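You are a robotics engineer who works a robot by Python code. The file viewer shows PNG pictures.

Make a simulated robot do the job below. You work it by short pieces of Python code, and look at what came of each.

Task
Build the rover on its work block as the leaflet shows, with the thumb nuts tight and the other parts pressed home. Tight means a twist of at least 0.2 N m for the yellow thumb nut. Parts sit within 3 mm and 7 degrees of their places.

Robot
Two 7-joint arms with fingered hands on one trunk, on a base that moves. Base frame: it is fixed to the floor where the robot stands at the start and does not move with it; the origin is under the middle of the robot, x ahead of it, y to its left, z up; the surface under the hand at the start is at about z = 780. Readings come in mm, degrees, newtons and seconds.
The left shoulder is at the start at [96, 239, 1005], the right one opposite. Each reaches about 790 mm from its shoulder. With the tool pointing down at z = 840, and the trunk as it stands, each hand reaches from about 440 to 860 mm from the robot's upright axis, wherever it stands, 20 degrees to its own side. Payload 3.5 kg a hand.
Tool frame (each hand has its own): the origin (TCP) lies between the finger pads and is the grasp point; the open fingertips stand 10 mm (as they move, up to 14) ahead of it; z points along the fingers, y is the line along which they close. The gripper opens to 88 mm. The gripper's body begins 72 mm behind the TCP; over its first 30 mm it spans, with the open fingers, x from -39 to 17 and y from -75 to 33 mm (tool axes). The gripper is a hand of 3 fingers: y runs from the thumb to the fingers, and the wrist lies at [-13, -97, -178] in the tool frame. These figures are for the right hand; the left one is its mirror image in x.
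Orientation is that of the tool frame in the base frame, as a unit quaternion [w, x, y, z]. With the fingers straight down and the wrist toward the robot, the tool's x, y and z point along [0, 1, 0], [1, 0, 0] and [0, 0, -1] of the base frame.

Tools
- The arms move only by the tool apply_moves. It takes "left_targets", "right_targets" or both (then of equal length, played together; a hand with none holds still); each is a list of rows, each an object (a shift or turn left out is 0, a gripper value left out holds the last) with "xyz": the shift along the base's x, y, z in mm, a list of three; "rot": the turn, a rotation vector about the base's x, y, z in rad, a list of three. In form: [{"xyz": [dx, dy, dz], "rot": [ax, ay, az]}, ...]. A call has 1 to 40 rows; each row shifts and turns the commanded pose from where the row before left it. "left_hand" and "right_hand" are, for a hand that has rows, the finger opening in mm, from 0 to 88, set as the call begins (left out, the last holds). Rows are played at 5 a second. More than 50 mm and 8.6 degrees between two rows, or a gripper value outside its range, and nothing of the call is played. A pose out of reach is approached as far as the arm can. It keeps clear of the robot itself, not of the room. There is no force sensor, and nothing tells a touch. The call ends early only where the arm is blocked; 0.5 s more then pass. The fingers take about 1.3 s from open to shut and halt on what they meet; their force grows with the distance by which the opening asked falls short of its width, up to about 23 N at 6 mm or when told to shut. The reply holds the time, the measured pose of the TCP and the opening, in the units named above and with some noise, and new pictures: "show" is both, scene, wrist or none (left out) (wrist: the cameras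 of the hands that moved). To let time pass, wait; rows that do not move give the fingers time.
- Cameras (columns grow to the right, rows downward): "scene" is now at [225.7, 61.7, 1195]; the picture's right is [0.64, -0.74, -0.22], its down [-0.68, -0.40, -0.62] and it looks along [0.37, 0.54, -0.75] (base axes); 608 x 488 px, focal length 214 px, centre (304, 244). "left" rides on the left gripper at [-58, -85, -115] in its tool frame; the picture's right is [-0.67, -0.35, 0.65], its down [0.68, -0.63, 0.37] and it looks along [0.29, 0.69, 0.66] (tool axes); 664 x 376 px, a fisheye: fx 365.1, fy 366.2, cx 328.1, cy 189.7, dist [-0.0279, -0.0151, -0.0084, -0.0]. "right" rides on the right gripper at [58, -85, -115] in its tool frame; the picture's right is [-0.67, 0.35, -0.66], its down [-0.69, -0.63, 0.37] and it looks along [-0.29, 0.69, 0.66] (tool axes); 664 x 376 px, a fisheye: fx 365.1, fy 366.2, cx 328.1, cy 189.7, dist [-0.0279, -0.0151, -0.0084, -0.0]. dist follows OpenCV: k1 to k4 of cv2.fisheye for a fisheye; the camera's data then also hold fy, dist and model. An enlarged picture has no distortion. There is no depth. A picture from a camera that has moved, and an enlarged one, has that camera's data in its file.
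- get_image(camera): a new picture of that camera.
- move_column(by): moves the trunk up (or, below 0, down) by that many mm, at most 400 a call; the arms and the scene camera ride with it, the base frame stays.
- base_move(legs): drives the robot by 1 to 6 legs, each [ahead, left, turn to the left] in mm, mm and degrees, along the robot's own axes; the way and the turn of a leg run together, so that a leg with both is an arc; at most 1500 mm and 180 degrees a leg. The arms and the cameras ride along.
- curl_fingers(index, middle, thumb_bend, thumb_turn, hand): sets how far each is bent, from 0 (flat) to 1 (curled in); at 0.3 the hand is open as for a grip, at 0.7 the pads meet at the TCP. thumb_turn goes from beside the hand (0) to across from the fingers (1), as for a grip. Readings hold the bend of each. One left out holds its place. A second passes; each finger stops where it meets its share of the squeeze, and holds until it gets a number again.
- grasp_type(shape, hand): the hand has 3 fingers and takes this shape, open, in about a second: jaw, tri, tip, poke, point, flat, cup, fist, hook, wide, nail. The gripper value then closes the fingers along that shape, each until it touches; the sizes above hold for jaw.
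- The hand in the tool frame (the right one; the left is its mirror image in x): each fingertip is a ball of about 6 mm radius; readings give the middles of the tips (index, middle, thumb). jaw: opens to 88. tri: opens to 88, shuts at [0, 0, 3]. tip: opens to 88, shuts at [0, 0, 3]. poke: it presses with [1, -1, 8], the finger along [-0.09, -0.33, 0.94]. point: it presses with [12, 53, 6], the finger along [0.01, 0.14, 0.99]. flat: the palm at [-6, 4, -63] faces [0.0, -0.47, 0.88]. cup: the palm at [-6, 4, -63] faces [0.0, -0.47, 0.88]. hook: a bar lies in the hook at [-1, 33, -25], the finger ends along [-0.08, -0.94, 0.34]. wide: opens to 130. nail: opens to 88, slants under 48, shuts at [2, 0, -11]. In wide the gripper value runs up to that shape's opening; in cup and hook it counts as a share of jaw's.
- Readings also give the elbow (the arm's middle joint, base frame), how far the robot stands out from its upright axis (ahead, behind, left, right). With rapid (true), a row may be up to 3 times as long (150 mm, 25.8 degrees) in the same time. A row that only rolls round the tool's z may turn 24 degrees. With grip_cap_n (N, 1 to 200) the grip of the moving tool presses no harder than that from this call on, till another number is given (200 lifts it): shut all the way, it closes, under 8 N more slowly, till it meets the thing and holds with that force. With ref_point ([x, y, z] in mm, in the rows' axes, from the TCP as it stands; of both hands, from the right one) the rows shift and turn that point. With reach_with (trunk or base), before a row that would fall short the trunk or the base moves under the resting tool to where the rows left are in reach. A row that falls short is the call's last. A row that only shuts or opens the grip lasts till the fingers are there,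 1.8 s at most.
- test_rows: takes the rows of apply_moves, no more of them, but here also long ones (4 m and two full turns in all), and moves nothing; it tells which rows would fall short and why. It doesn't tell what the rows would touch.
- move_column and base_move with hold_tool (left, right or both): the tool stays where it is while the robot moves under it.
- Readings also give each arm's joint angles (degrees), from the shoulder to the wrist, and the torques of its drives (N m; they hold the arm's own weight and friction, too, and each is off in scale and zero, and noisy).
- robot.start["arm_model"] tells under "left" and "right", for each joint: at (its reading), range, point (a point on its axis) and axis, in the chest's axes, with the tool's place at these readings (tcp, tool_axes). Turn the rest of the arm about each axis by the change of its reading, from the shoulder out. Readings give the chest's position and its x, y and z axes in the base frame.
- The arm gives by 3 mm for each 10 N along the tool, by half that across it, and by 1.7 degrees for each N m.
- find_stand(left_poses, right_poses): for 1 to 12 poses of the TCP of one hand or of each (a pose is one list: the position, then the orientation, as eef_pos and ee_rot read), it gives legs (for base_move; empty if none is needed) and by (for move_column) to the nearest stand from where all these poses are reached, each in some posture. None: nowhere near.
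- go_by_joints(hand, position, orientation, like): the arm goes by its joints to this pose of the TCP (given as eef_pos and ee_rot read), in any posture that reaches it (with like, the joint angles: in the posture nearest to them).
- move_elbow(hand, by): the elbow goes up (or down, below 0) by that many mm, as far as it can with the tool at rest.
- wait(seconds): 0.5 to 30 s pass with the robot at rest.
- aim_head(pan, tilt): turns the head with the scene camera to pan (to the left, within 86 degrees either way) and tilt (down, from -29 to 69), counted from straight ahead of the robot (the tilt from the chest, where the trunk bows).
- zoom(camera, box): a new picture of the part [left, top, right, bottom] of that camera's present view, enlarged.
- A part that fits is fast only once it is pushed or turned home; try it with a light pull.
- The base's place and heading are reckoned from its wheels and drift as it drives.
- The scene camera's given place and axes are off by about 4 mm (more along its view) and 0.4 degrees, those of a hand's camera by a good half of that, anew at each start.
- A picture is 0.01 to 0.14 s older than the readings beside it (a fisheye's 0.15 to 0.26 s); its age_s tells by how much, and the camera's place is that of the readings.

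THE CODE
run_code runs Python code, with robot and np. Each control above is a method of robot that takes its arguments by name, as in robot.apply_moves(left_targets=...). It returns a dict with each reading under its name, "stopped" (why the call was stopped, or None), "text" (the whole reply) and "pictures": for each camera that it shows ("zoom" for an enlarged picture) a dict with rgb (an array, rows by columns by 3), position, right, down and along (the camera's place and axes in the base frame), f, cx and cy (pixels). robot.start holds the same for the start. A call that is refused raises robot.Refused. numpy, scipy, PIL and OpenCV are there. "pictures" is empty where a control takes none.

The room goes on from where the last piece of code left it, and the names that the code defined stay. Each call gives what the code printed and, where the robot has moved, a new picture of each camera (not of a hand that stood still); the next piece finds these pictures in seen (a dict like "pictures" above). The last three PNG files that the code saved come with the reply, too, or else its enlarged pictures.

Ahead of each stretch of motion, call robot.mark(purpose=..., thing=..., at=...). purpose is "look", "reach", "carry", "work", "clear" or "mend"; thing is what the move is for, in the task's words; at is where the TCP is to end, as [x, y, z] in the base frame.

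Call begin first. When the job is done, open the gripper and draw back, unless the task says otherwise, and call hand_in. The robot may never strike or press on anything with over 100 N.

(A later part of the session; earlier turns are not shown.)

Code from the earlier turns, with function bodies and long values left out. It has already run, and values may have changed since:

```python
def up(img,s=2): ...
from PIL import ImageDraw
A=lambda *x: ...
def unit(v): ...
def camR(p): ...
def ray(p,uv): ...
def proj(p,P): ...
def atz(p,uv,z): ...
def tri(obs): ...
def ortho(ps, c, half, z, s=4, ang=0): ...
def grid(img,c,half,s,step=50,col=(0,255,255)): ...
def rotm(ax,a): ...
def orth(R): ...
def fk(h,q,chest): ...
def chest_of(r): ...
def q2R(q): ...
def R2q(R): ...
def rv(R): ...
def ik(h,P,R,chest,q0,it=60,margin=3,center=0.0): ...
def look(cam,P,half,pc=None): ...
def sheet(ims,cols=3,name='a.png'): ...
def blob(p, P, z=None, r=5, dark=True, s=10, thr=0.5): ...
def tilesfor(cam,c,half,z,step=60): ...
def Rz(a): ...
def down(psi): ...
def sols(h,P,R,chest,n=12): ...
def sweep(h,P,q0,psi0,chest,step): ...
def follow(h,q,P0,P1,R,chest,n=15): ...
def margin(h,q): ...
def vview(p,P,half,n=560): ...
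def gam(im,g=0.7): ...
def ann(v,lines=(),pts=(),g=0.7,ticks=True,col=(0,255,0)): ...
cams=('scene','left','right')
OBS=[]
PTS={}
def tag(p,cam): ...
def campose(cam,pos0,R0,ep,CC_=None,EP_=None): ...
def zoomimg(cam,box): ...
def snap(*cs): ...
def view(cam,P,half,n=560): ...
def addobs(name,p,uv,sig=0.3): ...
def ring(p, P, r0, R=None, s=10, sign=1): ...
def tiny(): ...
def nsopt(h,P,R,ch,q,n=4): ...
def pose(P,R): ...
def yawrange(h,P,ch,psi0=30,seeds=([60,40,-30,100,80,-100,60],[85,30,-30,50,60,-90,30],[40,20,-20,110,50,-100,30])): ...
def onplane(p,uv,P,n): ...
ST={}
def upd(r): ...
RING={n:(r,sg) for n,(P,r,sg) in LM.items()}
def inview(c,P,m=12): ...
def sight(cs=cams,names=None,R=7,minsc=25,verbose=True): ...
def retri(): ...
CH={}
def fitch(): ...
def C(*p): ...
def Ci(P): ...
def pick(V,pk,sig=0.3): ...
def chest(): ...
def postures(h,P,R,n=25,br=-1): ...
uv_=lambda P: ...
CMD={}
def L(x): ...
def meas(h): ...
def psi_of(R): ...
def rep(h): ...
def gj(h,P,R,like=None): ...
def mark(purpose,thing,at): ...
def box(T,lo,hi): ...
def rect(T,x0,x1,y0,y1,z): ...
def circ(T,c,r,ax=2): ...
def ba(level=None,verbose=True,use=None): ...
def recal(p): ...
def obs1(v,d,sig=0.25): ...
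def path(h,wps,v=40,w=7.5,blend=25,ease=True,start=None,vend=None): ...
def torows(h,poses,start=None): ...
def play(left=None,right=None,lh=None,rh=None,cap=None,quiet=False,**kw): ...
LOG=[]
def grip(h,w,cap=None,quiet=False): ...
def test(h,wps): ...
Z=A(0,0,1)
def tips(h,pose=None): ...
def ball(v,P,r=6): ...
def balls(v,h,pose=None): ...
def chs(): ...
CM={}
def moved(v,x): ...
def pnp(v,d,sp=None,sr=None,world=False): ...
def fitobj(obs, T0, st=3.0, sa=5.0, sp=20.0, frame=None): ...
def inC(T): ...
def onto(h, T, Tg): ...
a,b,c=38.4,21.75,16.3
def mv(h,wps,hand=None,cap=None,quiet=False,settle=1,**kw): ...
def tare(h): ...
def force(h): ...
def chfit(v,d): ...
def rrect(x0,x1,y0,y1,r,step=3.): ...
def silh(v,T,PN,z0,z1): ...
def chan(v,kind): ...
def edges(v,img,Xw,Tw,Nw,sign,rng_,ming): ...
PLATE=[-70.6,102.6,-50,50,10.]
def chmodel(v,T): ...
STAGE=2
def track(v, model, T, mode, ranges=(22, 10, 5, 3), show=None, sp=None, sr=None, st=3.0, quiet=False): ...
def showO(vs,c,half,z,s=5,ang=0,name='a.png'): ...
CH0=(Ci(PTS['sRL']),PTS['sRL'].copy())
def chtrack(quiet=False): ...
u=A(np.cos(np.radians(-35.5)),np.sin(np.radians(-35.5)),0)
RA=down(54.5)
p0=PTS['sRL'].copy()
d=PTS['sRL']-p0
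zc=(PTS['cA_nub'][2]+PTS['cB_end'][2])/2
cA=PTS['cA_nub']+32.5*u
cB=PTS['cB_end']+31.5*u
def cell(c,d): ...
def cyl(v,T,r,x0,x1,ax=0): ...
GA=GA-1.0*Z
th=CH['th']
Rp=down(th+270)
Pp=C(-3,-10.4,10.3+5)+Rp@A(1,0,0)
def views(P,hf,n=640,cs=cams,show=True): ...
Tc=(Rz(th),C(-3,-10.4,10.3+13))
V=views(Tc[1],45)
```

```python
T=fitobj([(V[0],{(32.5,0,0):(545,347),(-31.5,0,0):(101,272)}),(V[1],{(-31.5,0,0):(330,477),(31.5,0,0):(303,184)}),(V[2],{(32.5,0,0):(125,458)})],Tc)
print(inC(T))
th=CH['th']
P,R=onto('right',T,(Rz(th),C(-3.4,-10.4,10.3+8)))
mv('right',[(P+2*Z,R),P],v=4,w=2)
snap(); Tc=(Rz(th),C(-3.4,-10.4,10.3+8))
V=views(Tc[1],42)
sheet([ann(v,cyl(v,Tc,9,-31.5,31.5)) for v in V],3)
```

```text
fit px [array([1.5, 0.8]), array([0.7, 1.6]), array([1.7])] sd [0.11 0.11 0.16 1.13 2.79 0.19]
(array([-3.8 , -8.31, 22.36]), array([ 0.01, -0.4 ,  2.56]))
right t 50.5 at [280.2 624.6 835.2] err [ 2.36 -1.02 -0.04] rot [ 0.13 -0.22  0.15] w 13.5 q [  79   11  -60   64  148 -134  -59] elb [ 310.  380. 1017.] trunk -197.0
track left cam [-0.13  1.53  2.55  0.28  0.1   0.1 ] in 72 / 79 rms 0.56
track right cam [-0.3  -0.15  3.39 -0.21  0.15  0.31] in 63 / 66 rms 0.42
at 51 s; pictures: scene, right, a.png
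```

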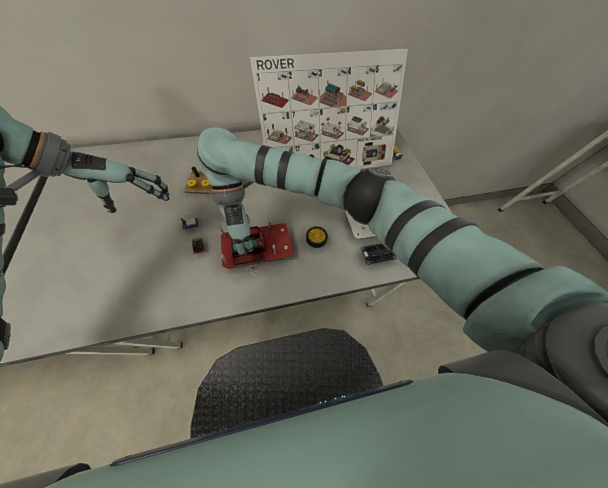

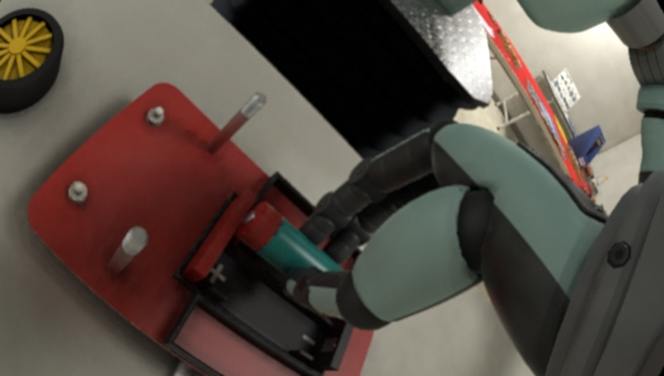

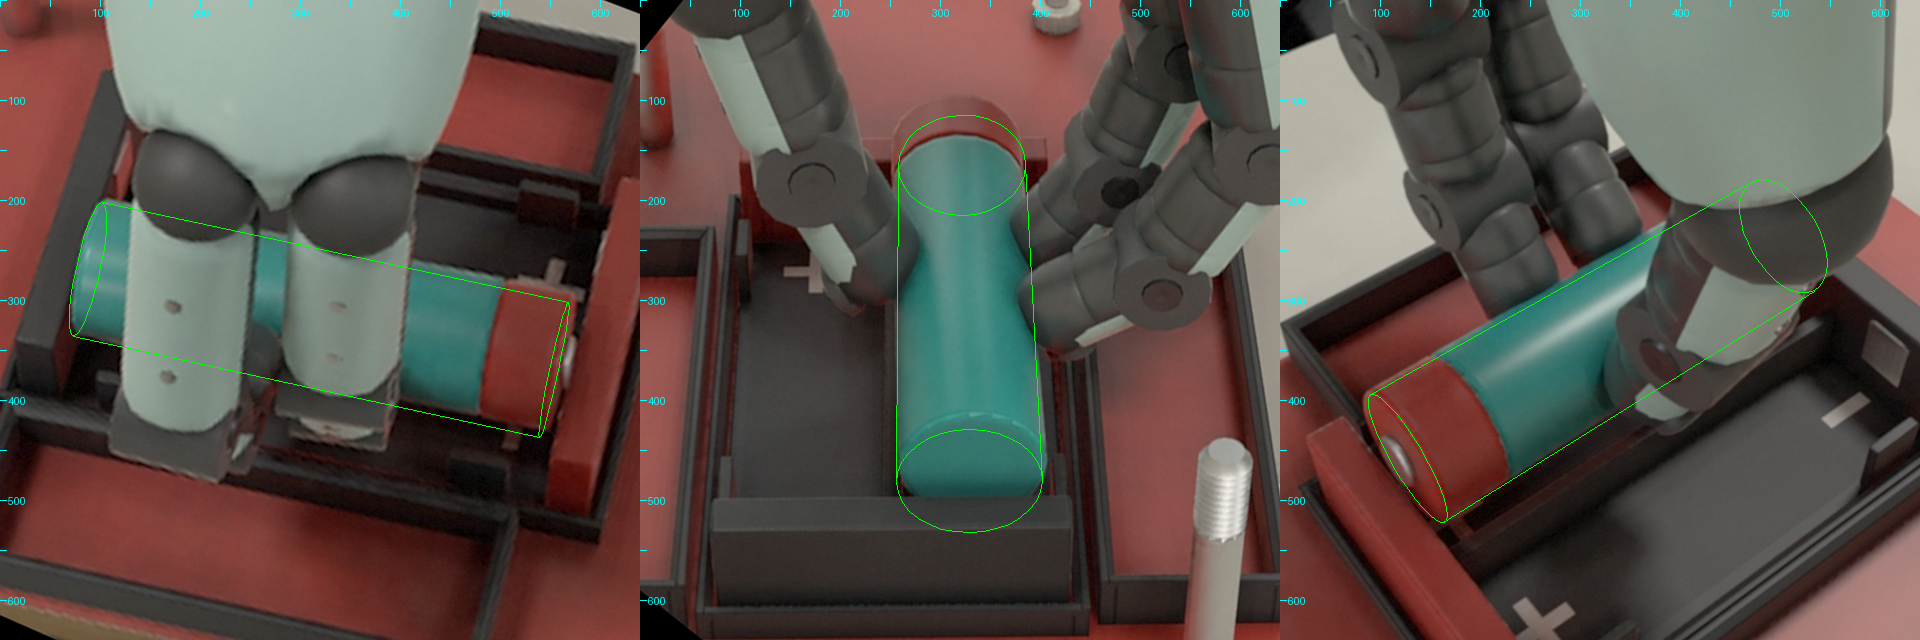

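```python
for r in LOG[-3:]: print(r['t'],r['chest position'],r['trunk travel left (down, up)'],r['left_eef_pos'],r['left_joint angles'],Ci(fk('right',r['right_joint angles'],chest_of(r))[0]),Ci(r['right_eef_pos']))
print(Ci(CMD['right'][0]))
big=view('scene',C(15,0,0),105,900); w,T=track(big,chmodel,chs(),'xyt'); w,T=track(big,chmodel,chs(),'free')
sight(['scene'],['brd_a','brd_b','brd_c','brd_d','nut1','nut2'])
bl=view('left',C(15,0,0),100,900); wl,_=track(bl,chmodel,chs(),'cam')
def dots(v):
    im=ann(v,pts=[C(CM[n]) for n in CM]); d=ImageDraw.Draw(im)
    for x,y in v['E']: d.ellipse([x-1.5,y-1.5,x+1.5,y+1.5],fill=(0,255,0))
    return im
sheet([dots(w),dots(wl)],2)
```

```text
43.7 [-73.1, 447.8, 1119.4] [-197.0, 257.0] [289.5, 830.9, 940.4] [45.3, 46.2, -4.4, 99.8, 128.4, -124.0, 2.5] [237.95 164.59  -9.54] [234.89 166.73 -11.72]
49.8 [-73.5, 448.5, 1119.0] [-197.0, 257.0] [288.6, 831.8, 939.4] [45.4, 46.3, -4.4, 99.9, 128.5, -124.0, 2.7] [ -0.32 -12.75  30.28] [-2.31 -8.32 27.98]
50.5 [-73.6, 448.5, 1119.0] [-197.0, 257.0] [288.6, 831.8, 939.4] [45.4, 46.3, -4.4, 99.9, 128.5, -124.0, 2.7] [  0.99 -14.6   27.02] [ -0.11 -10.73  24.18]
[ -1.88 -12.59  24.22]
track scene xyt [-0.08 -0.01  0.   -0.    0.    0.06] in 109 / 109 rms 0.44
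track scene free [-0.43 -0.29  0.54 -0.06  0.57  0.12] in 135 / 135 rms 0.36
scene !brd_a(-6.9,6.9|5) brd_b(-0.1,0.1|67) brd_c(-0.1,0.1|73) brd_d(-0.1,0.1|76) nut1(-0.7,-0.1|29) nut2(-0.8,0.0|27)
track left cam [-0.44  1.31  2.07  0.25  0.05  0.12] in 66 / 69 rms 0.59
at 51 s; pictures: a.png
```

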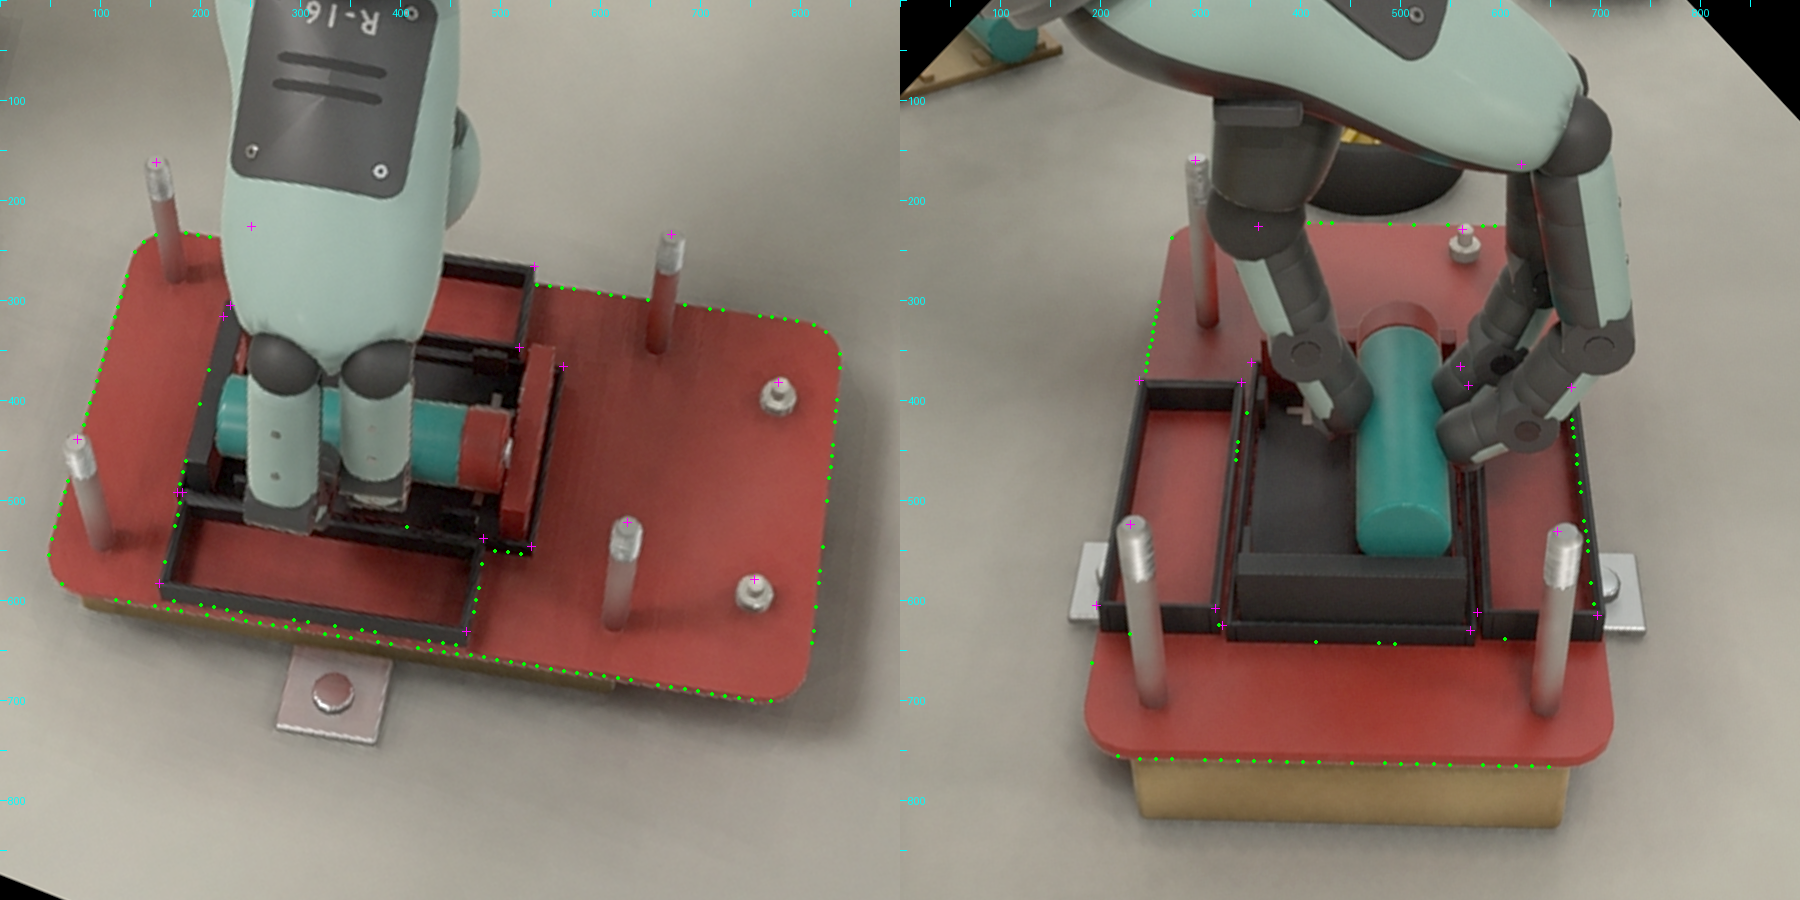

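```python
def plmodel(v,T): return [silh(v,T,rrect(*PLATE),-3,0)+('red',1,7)]
def lock(big,quiet=False):
    w,_=track(big,plmodel,chs(),'cam',ranges=(30,16,8,4),quiet=True)
    w,_=track(w,chmodel,chs(),'cam',ranges=(4,3),quiet=True)
    if not quiet: print('lock',big['cam'],w['position']-big['position'],np.degrees(rv(camR(w)@camR(big).T)),len(w['E']))
    return w
def chtrack(quiet=False):
    v=view('scene',C(15,0,0),105,900); w,T=track(v,plmodel,chs(),'xyt',ranges=(30,16,8,4),quiet=True); w,T=track(v,chmodel,T,'xyt',ranges=(4,3),quiet=True)
    if not quiet: print('chassis shift',Rz(CH['th']).T@(T[1]-CH['o']),round(np.degrees(rv(T[0])[2])-CH['th'],2),len(w['E']))
    CH['o']=T[1]; CH['th']=np.degrees(rv(T[0])[2]); return w
LK={}
def views(P,hf,n=640,cs=cams):
    out=[]
    for c,h_ in zip(cs,hf if hasattr(hf,'__len__') else [hf]*3):
        v=view(c,P,h_,n)
        if c!='scene':
            big=view(c,C(15,0,0),100,900); w=LK[c]=lock(big); Q=camR(w)@camR(big).T
            R=Q@camR(v); v['position']=w['position']; v['right'],v['down'],v['along']=R.T
        out.append(v)
    return out
V=views(Tc[1],42)
sheet([dots(LK['left']),dots(LK['right'])],2,'b.png')
T=fitobj([(V[0],{(32.5,0,0):(566,362),(-31.5,0,0):(89,270)}),(V[1],{(-31.5,0,0):(333,461),(31.5,0,0):(318,146)}),(V[2],{(32.5,0,0):(121,461)})],Tc); print(inC(T))
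```

```text
lock left [-0.02  1.5   3.36] [0.36 0.14 0.08] 60
lock right [0.85 1.47 3.42] [-0.59  0.39  0.53] 81
fit px [array([4.1, 4.7]), array([4.9, 6.4]), array([7.1])] sd [0.1  0.1  0.15 1.1  2.8  0.18]
(array([ -2.92, -10.37,  20.86]), array([-0.  ,  0.49,  1.62]))
at 51 s; pictures: b.png
```

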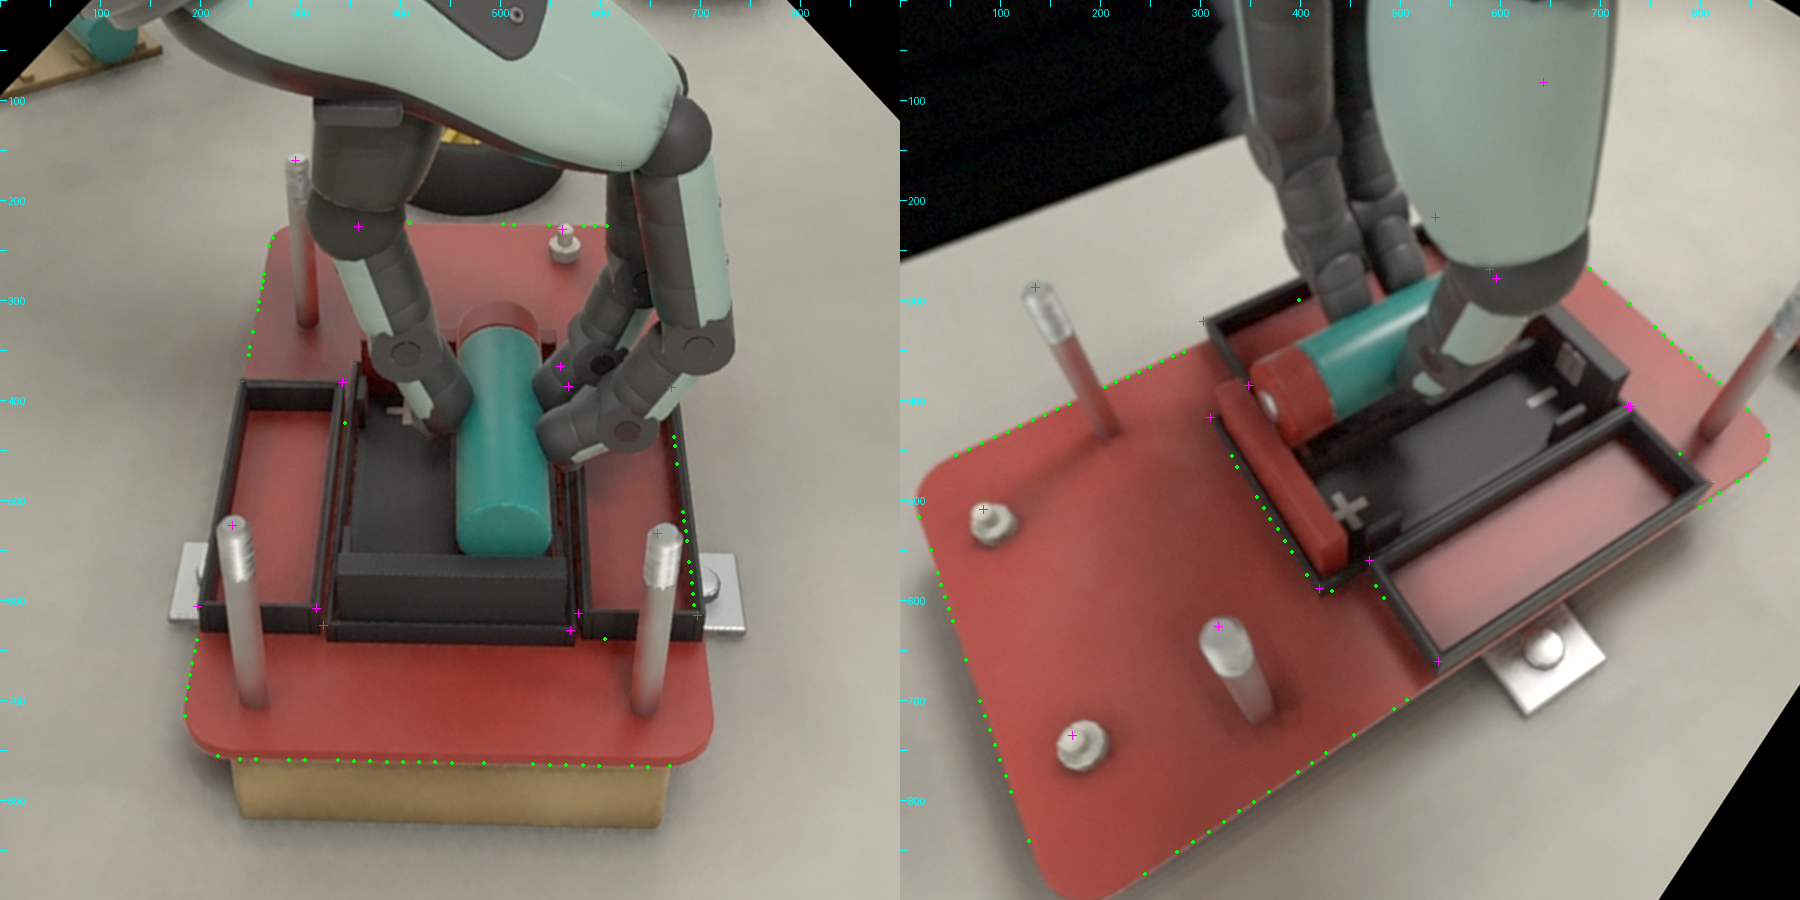

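```python
def platePN():
    P,N=rrect(*PLATE,step=2.); k=~((np.abs(N[:,1])>.99)&(P[:,0]>-50)&(P[:,0]<48)); return P[k],N[k]
def plmodel(v,T): return [silh(v,T,platePN(),-3,0)+('red',1,7)]
def chmodel(v,T):
    M=plmodel(v,T)
    if STAGE<7:
        for y0,y1 in((25.6,48.9),(-48.9,-25.6)):
            P,N=rrect(-42.2,27.2,y0,y1,1); k=np.abs(N[:,0])>.9; M.append(silh(v,T,(P[k],N[k]),0,7.6)+('red',-1,6))
        P,N=rrect(-44,38.05,-24.25,24.25,1); k=np.abs(N[:,0])>.9; M.append(silh(v,T,(P[k],N[k]),0,4.55)+('red',-1,6))
    return M
chtrack(); V=views(Tc[1],42)
sheet([dots(LK['left']).resize((600,600)),dots(LK['right']).resize((600,600))],2,'b.png')
T=fitobj([(V[0],{(32.5,0,0):(566,362),(-31.5,0,0):(89,270)}),(V[1],{(-31.5,0,0):(333,461),(31.5,0,0):(318,146)}),(V[2],{(32.5,0,0):(121,461)})],Tc); print(inC(T))
```

```text
chassis shift [-0.02 -0.12  0.  ] 0.05 91
lock left [ 0.87  1.34 -1.24] [-0.07  0.03  0.07] 84
lock right [0.57 1.56 3.52] [-0.62  0.32  0.58] 100
fit px [array([4.3, 5.7]), array([5.9, 4.2]), array([4.9])] sd [0.1  0.1  0.15 1.1  2.8  0.18]
(array([-3.  , -9.91, 20.43]), array([-0.  ,  0.08,  1.24]))
at 51 s; pictures: b.png
```

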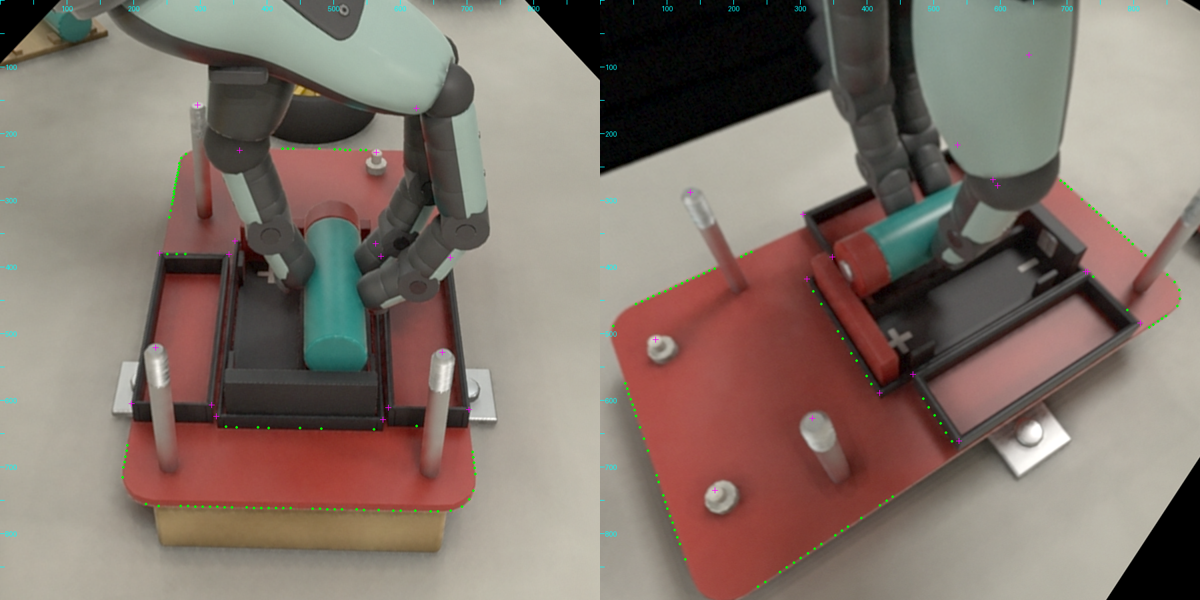

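```python
tare('right'); P,R=CMD['right']; R=Rz(-0.8)@R; P=P+Rz(th)@A(-0.2,-0.4,0)
mark('work','first cell',P-9*Z)
mv('right',[(P-6*Z,R)],v=3,quiet=True); force('right')
mv('right',[P-10*Z],v=2,quiet=True,settle=2); force('right')
snap(); Tc=(Rz(th),C(-3.4,-10.4,10.3))
V=views(Tc[1],42,cs=('scene','left'))
sheet([ann(v,cyl(v,Tc,9,-31.5,31.5)) for v in V],3)
```

```text
push(chassis axes) [-2.7  0.9 -5.9] moved [-1.06  0.25 -3.73] asked [-0.2 -0.4 -6. ] tips [[6.2, 11.1, 3.2], [-9.3, 11.7, 2.3], [0.1, -13.4, 2.2]]
  push(chassis axes) [ 1.3 -1.6 -4.8] moved [-1.36 -0.02 -7.42] asked [ -0.2  -0.4 -10. ] tips [[6.2, 10.1, 3.1], [-8.9, 12.0, 2.5], [0.1, -13.4, 2.2]]
lock left [ 1.04  2.44 -1.45] [-0.11  0.03 -0.07] 87
at 52 s; pictures: scene, right, a.png
```

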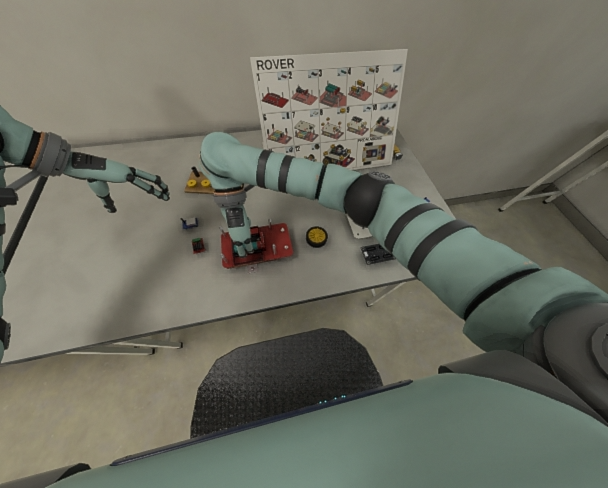

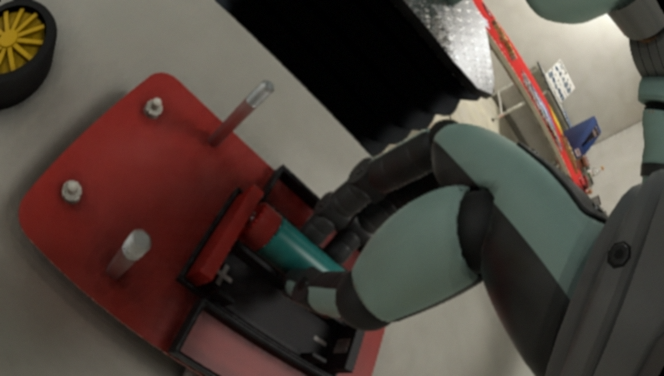

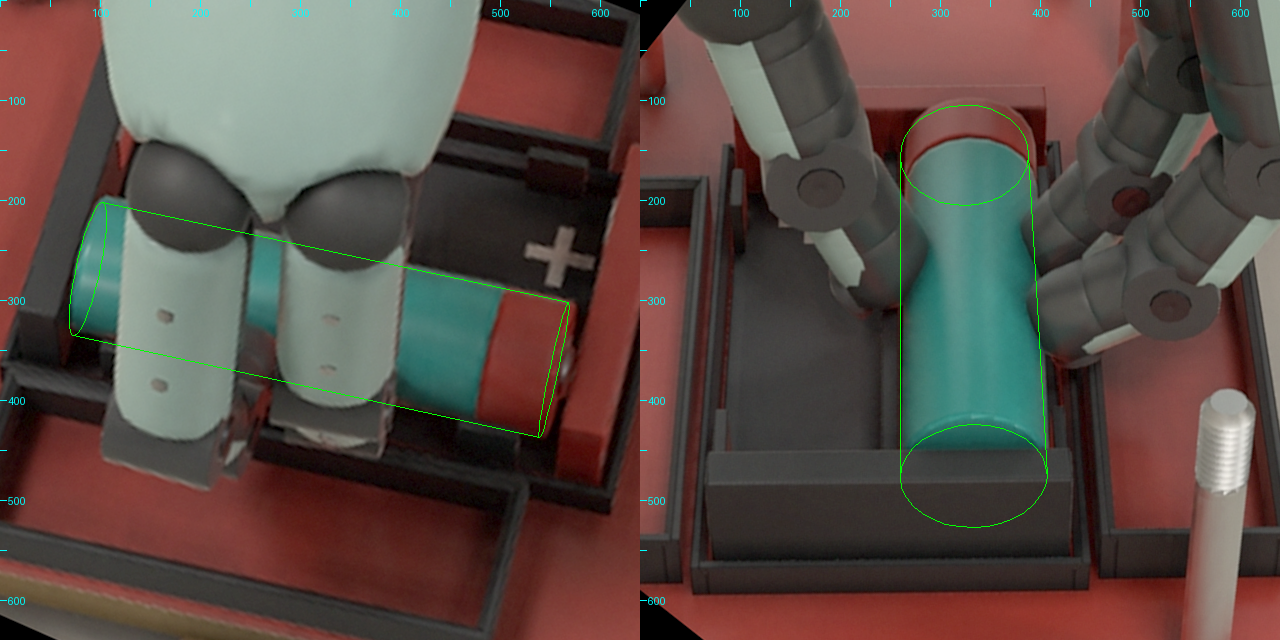

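```python
mv('right',[P-14*Z],v=2,quiet=True,settle=2); force('right')
snap(); V=views(Tc[1],42,cs=('scene','left'))
sheet([ann(v,cyl(v,Tc,9,-31.5,31.5)) for v in V],3)
```

```text
push(chassis axes) [ -1.1  -1.2 -11.1] moved [-1.56 -1.47 -9.47] asked [ -0.2  -0.4 -14. ] tips [[4.7, 10.1, 2.2], [-9.8, 11.1, 3.6], [-0.2, -14.4, 1.3]]
lock left [ 0.95  2.02 -1.11] [-0.02 -0.   -0.06] 81
at 53 s; pictures: scene, a.png
```

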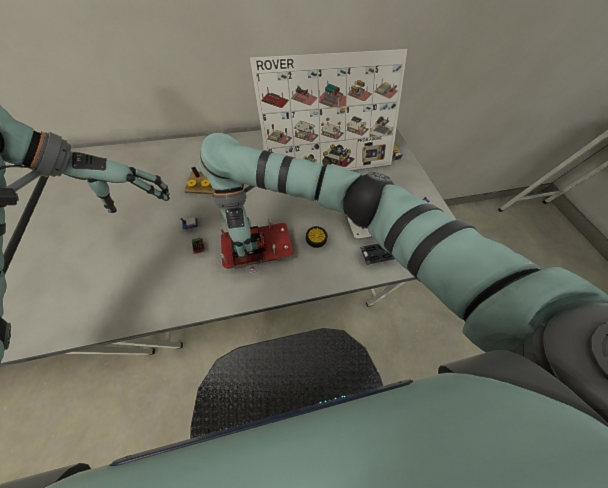

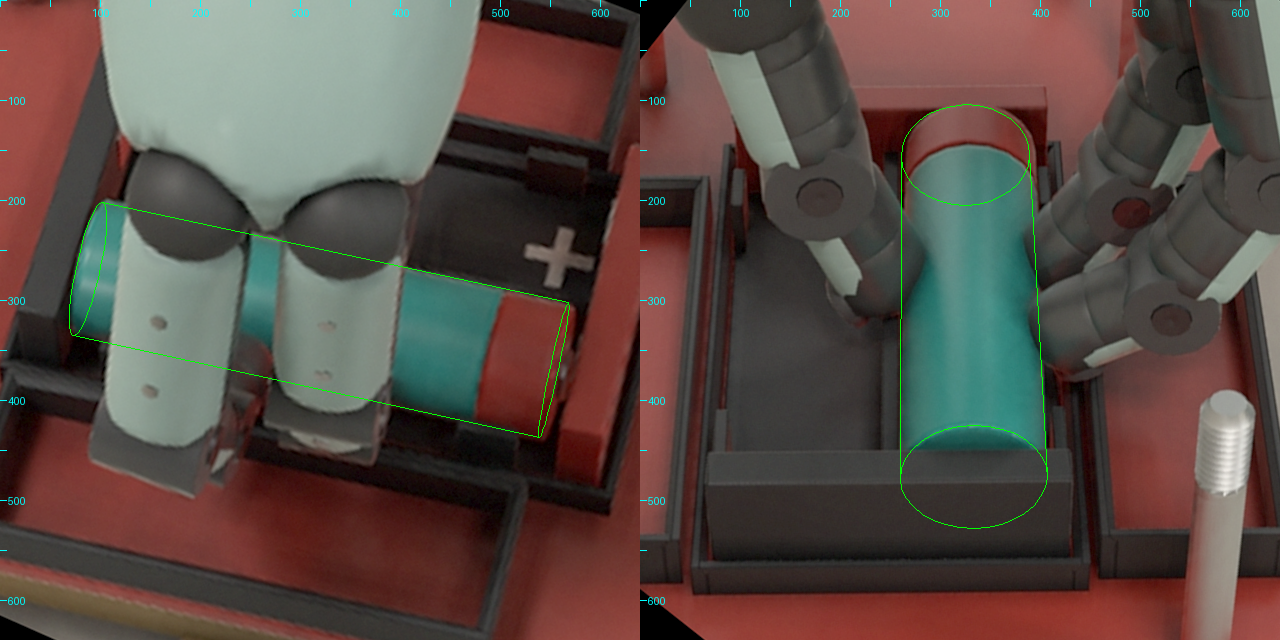

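```python
mark('clear','first cell',P+60*Z)
mv('right',[P-9.5*Z],v=5,quiet=True,settle=0); grip('right',23,quiet=True)
GB=cB+4*Z+RA@A(1,0,0)
mv('right',[P+55*Z],quiet=True,settle=0,vend=30)
mark('reach','second cell',GB)
mv('right',[(A(400,540,900),down(120)),(GB+60*Z,RA),GB+20*Z],hand=28,blend=35,settle=2)
snap(); chtrack()
V=[view(c,cB+8*Z,45,560) for c in cams]
sheet([ann(v,cyl(v,cell(cB,u),9,-31.5,31.5)+[(l,(255,255,0)) for l in balls(v,'right',meas('right'))]) for v in V],3)
V2=views(Tc[1],42,560,cs=('scene','left'))
sheet([ann(v,cyl(v,Tc,9,-31.5,31.5)) for v in V2],3,'b.png')
```

```text
right t 62.6 at [506.  433.4 819.6] err [ 1.82  1.32 -0.06] rot [-0.07  0.14 -0.03] w 26.5 q [ 51  57 -44  98  80 -64  27] elb [ 300.  104. 1008.] trunk -197.0
chassis shift [0.57 0.2  0.  ] 0.11 107
lock left [ 0.71  0.69 -2.25] [-0.31 -0.15  0.05] 139
at 63 s; pictures: scene, right, a.png, b.png
```

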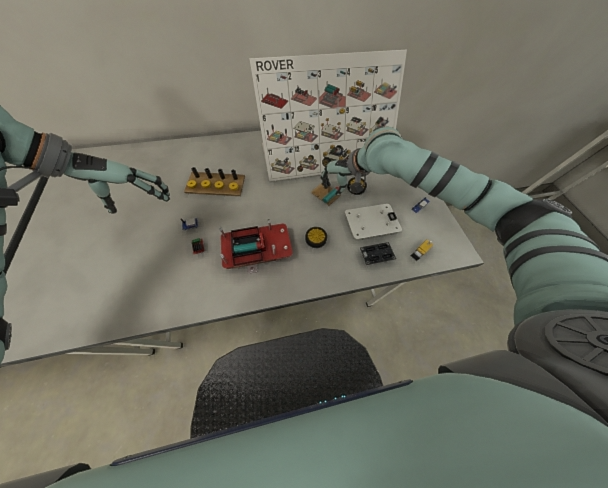

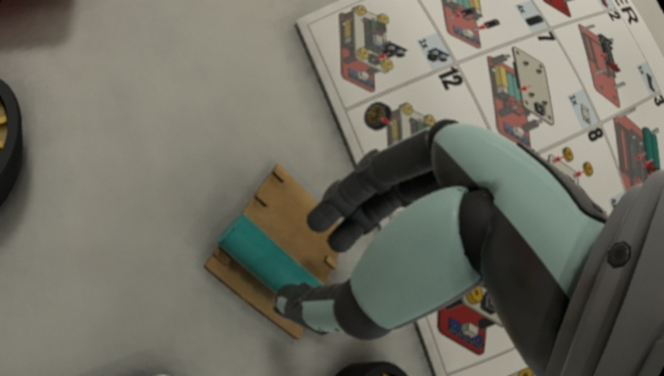

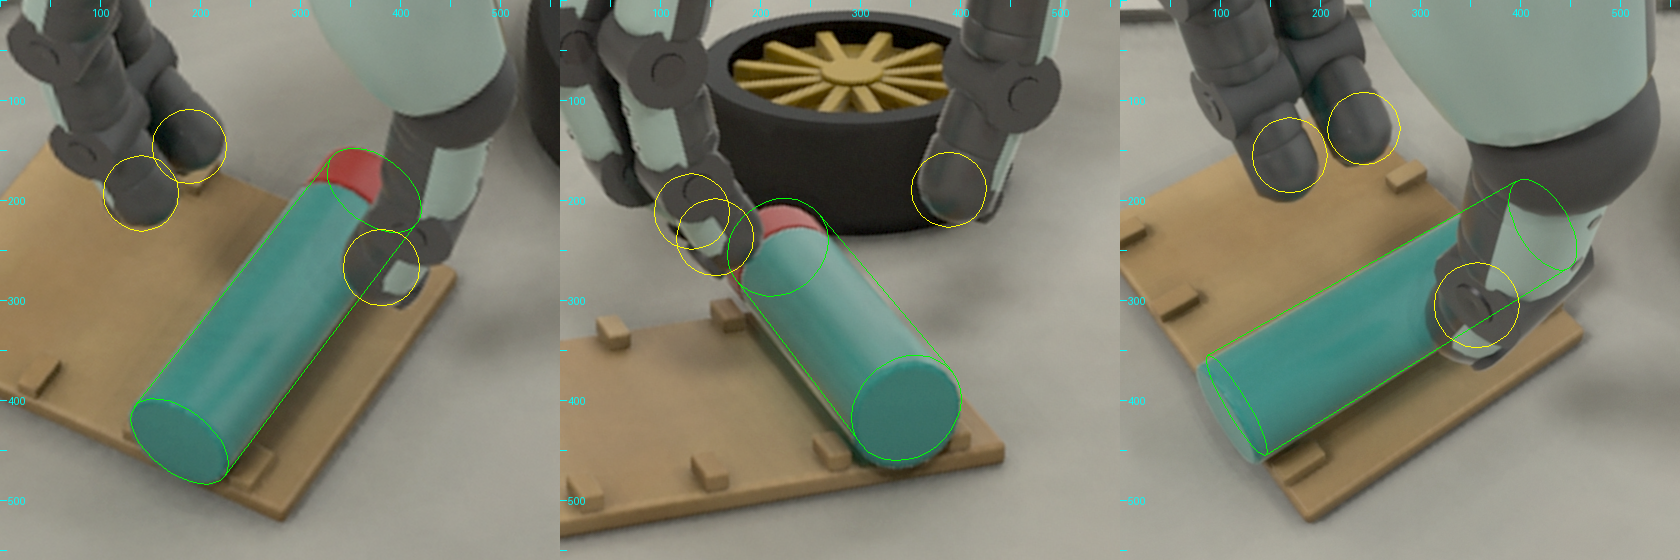

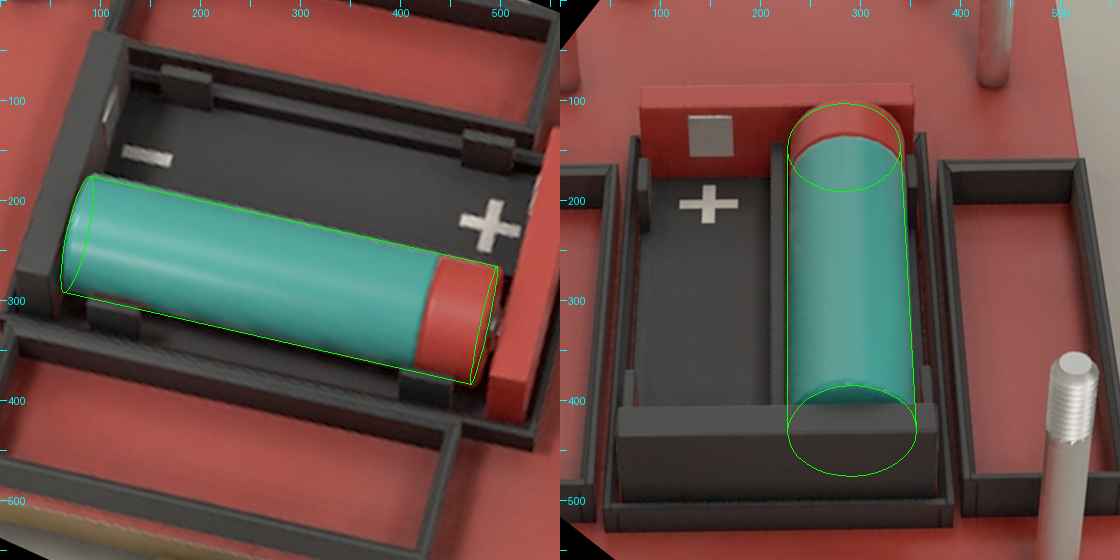

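```python
GB=GB+RA@A(0.8,0,0)
mv('right',[GB],v=10,settle=0,quiet=True); grip('right',8,cap=12)
th=CH['th']; R0=down(th+90-2); Q=rotm(Rz(th)@A(1,0,0),np.radians(-18)); Rp=Q@R0
print('tool y in chassis',Rz(th).T@Rp[:,1])
ctr=A(-1.8,0,5.9)
Tc=(Rz(th),C(-3.4,10.4,10.3+14)); Pp=Tc[1]-Rp@ctr
test('right',[GB+70*Z,(Pp+55*Z,Rp),Pp-14*Z])
mark('carry','second cell',Pp-9*Z)
mv('right',[GB+75*Z,(Pp+60*Z,Rp),Pp],blend=35,settle=2)
snap(); chtrack(); V=views(Tc[1],45)
sheet([ann(v,cyl(v,Tc,9,-31.5,31.5)) for v in V],3)
```

```text
right t 64.8 at [503.7 431.3 800.7] err [ 0.17 -1.25  1.04] rot [-0.07  0.14 -0.03] w 14.2 q [ 49  56 -44  96  77 -62  26] elb [298. 107. 998.] trunk -197.0
tool y in chassis [ 0.03  0.95 -0.31]
every row is in reach
right t 68.7 at [299.4 638.  841.3] err [-0.87  1.13  0.39] rot [-0.07  0.07  0.14] w 11.8 q [  83   22  -73   98   92 -112  128] elb [ 341.  334. 1047.] trunk -197.0
chassis shift [ 0.07 -0.03 -0.  ] -0.0 102
lock left [ 1.37 -0.01 -1.84] [-0.17 -0.01  0.12] 115
lock right [0.89 0.66 0.84] [-0.15 -0.01  0.03] 80
at 69 s; pictures: scene, right, a.png
```

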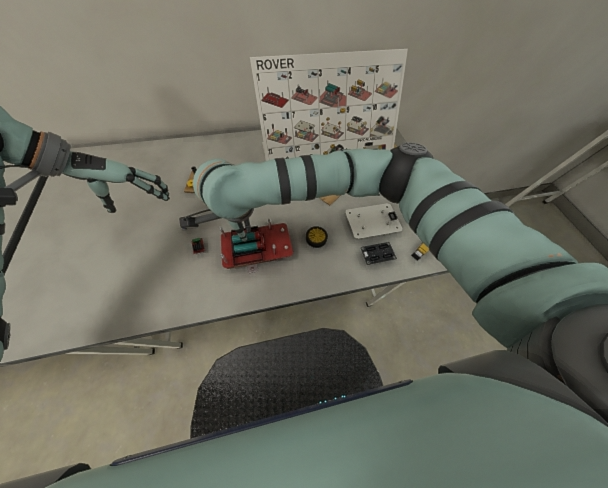

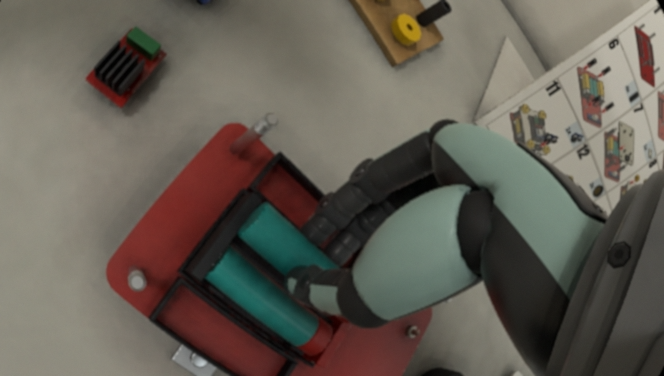

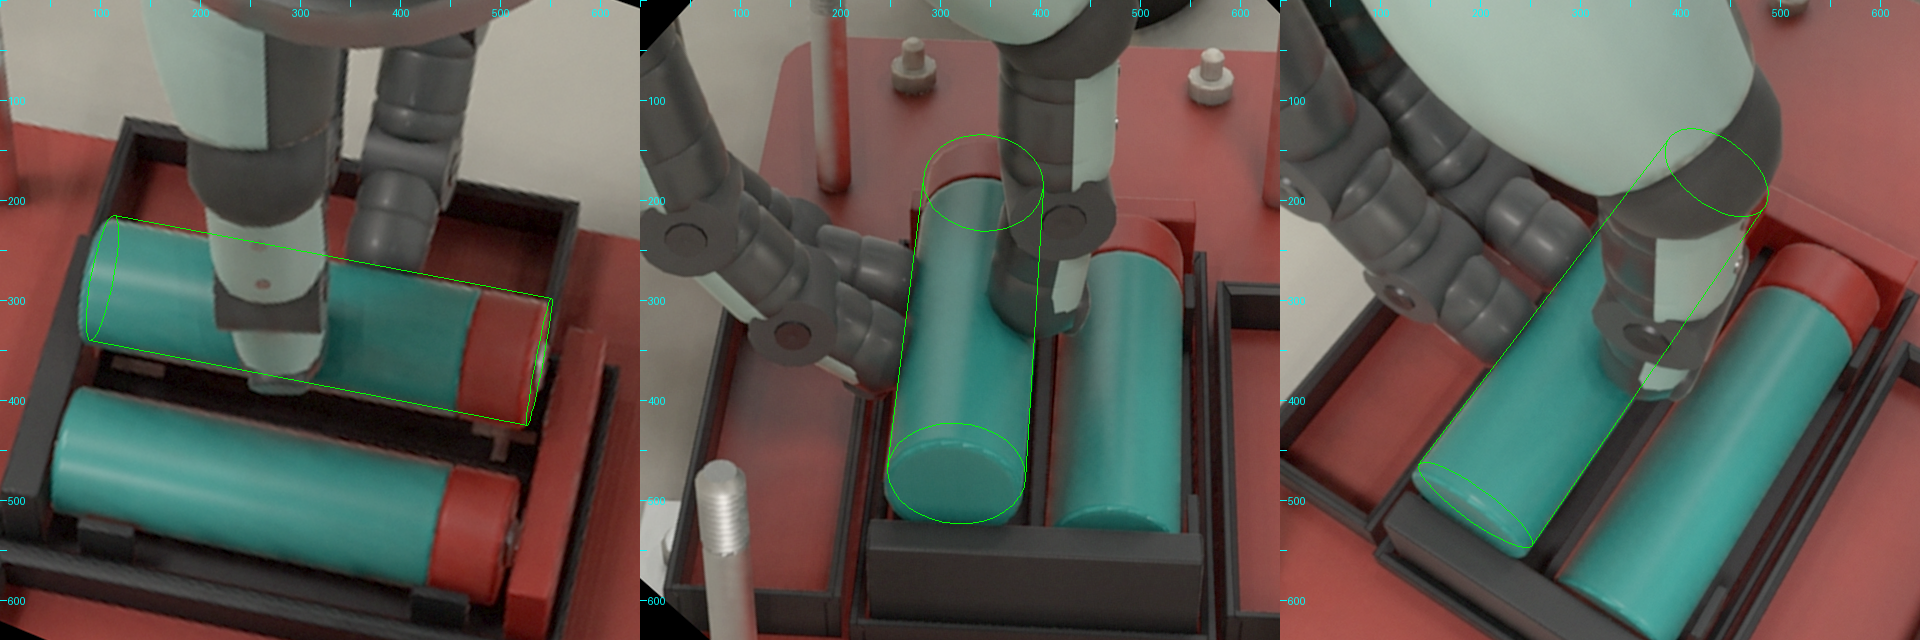

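```python
T=fitobj([(V[0],{(32.5,0,0):(542,356),(-31.5,0,0):(95,283)}),(V[1],{(-31.5,0,0):(313,488),(31.5,0,0):(342,190)}),(V[2],{(-31.5,0,0):(190,511)})],Tc); print(inC(T))
th=CH['th']; P,R=onto('right',T,(Rz(th),C(-3.4,10.4,10.3+5.5)))
mark('work','second cell',P)
mv('right',[(P+7*Z,R),P+4*Z],v=3,w=2,quiet=True,settle=0); tare('right')
mv('right',[P-0.5*Z],v=2,quiet=True,settle=2); force('right')
snap(); Tc=(Rz(th),C(-3.4,10.4,10.3+5)); V=views(Tc[1],42,cs=('scene','left'))
sheet([ann(v,cyl(v,Tc,9,-31.5,31.5)) for v in V],3)
```

```text
fit px [array([2.9, 3.8]), array([0.7, 3.3]), array([3.4])] sd [0.12 0.11 0.19 1.09 2.81 0.21]
(array([-4.42, 10.92, 23.56]), array([ 0.  , -1.35,  0.21]))
  push(chassis axes) [-0.  -1.5 -3.3] moved [ 0.35 -0.3  -3.59] asked [ 0.   0.  -4.5] tips [[5.2, 11.4, 3.0], [-8.4, 12.1, 3.5], [-0.3, -12.2, 2.2]]
lock left [-0.24  0.49 -1.53] [-0.12 -0.04  0.37] 110
at 71 s; pictures: scene, right, a.png
```

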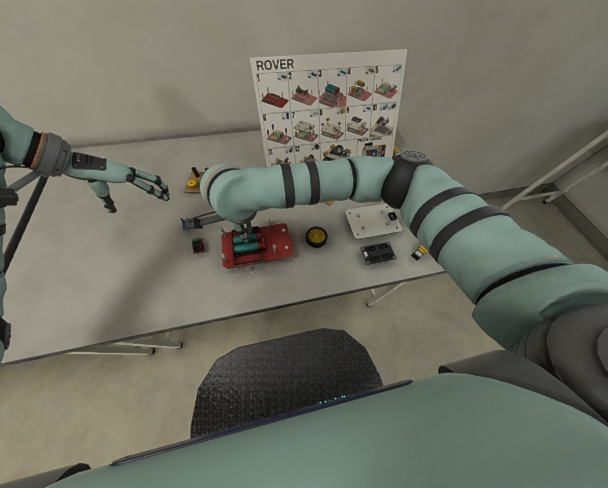

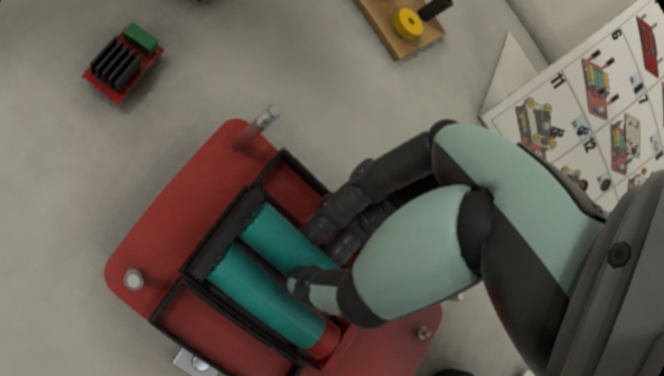

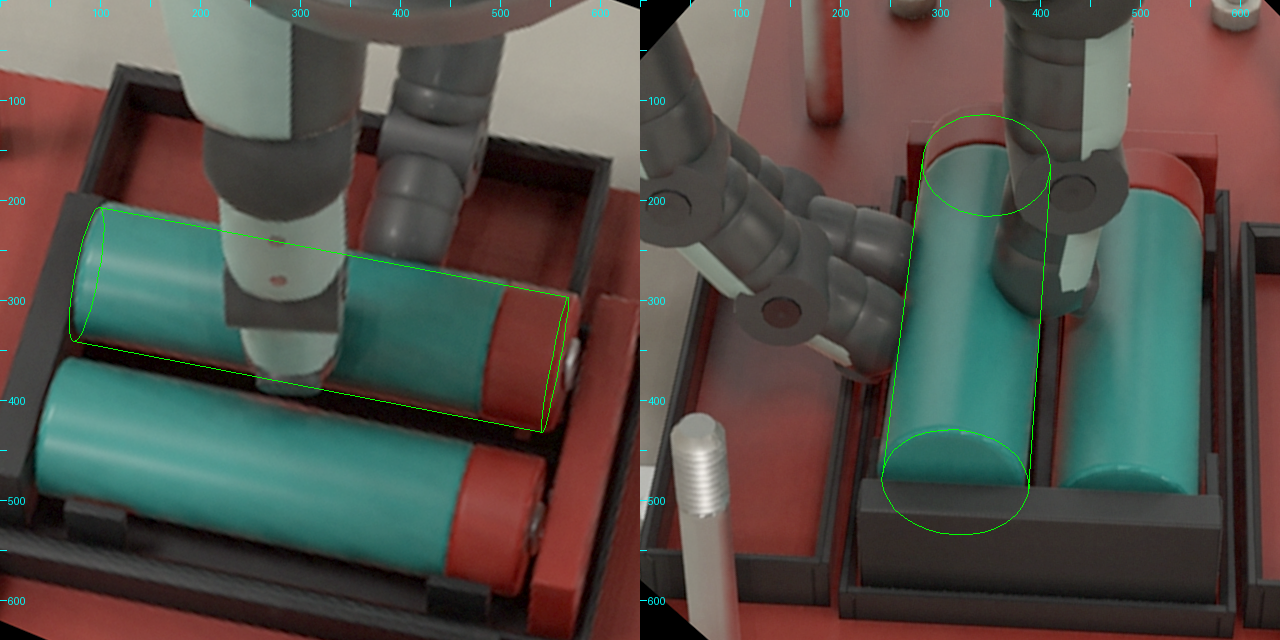

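```python
Xc=Rz(th)@A(1,0,0); Yc=Rz(th)@A(0,1,0)
mv('right',[P-2*Z-0.4*Xc-0.3*Yc],v=2,quiet=True,settle=0); force('right')
grip('right',21,quiet=True)
R1=down(th+90); Pq=C(-3.4,10.4,26.8)+(P-(C(-3.4,10.4,15.8)-Rp@ctr))*A(1,1,0)
mv('right',[P+8*Z,(Pq+12*Z,R1)],v=10,w=5,quiet=True,settle=0)
grip('right',0,cap=200,quiet=True); print(ST['right_fingertips'])
snap(); Tc=(Rz(th),C(-3.4,10.4,10.3)); V=views(Tc[1]+8*Z,42,cs=('scene','left'))
sheet([ann(v,cyl(v,Tc,9,-31.5,31.5)) for v in V],3)
```

```text
push(chassis axes) [-0.9 -1.9 -6. ] moved [ 0.18 -0.24 -3.49] asked [-0.4 -0.3 -6. ] tips [[5.2, 11.4, 3.0], [-8.4, 12.1, 3.5], [-0.3, -12.2, 2.2]]
[[4.9, 2.5, 2.5], [-8.8, 1.5, 3.0], [-1.3, -3.0, 1.7]]
lock left [-0.14  0.65 -1.89] [-0.17 -0.05  0.38] 109
at 75 s; pictures: scene, right, a.png
```

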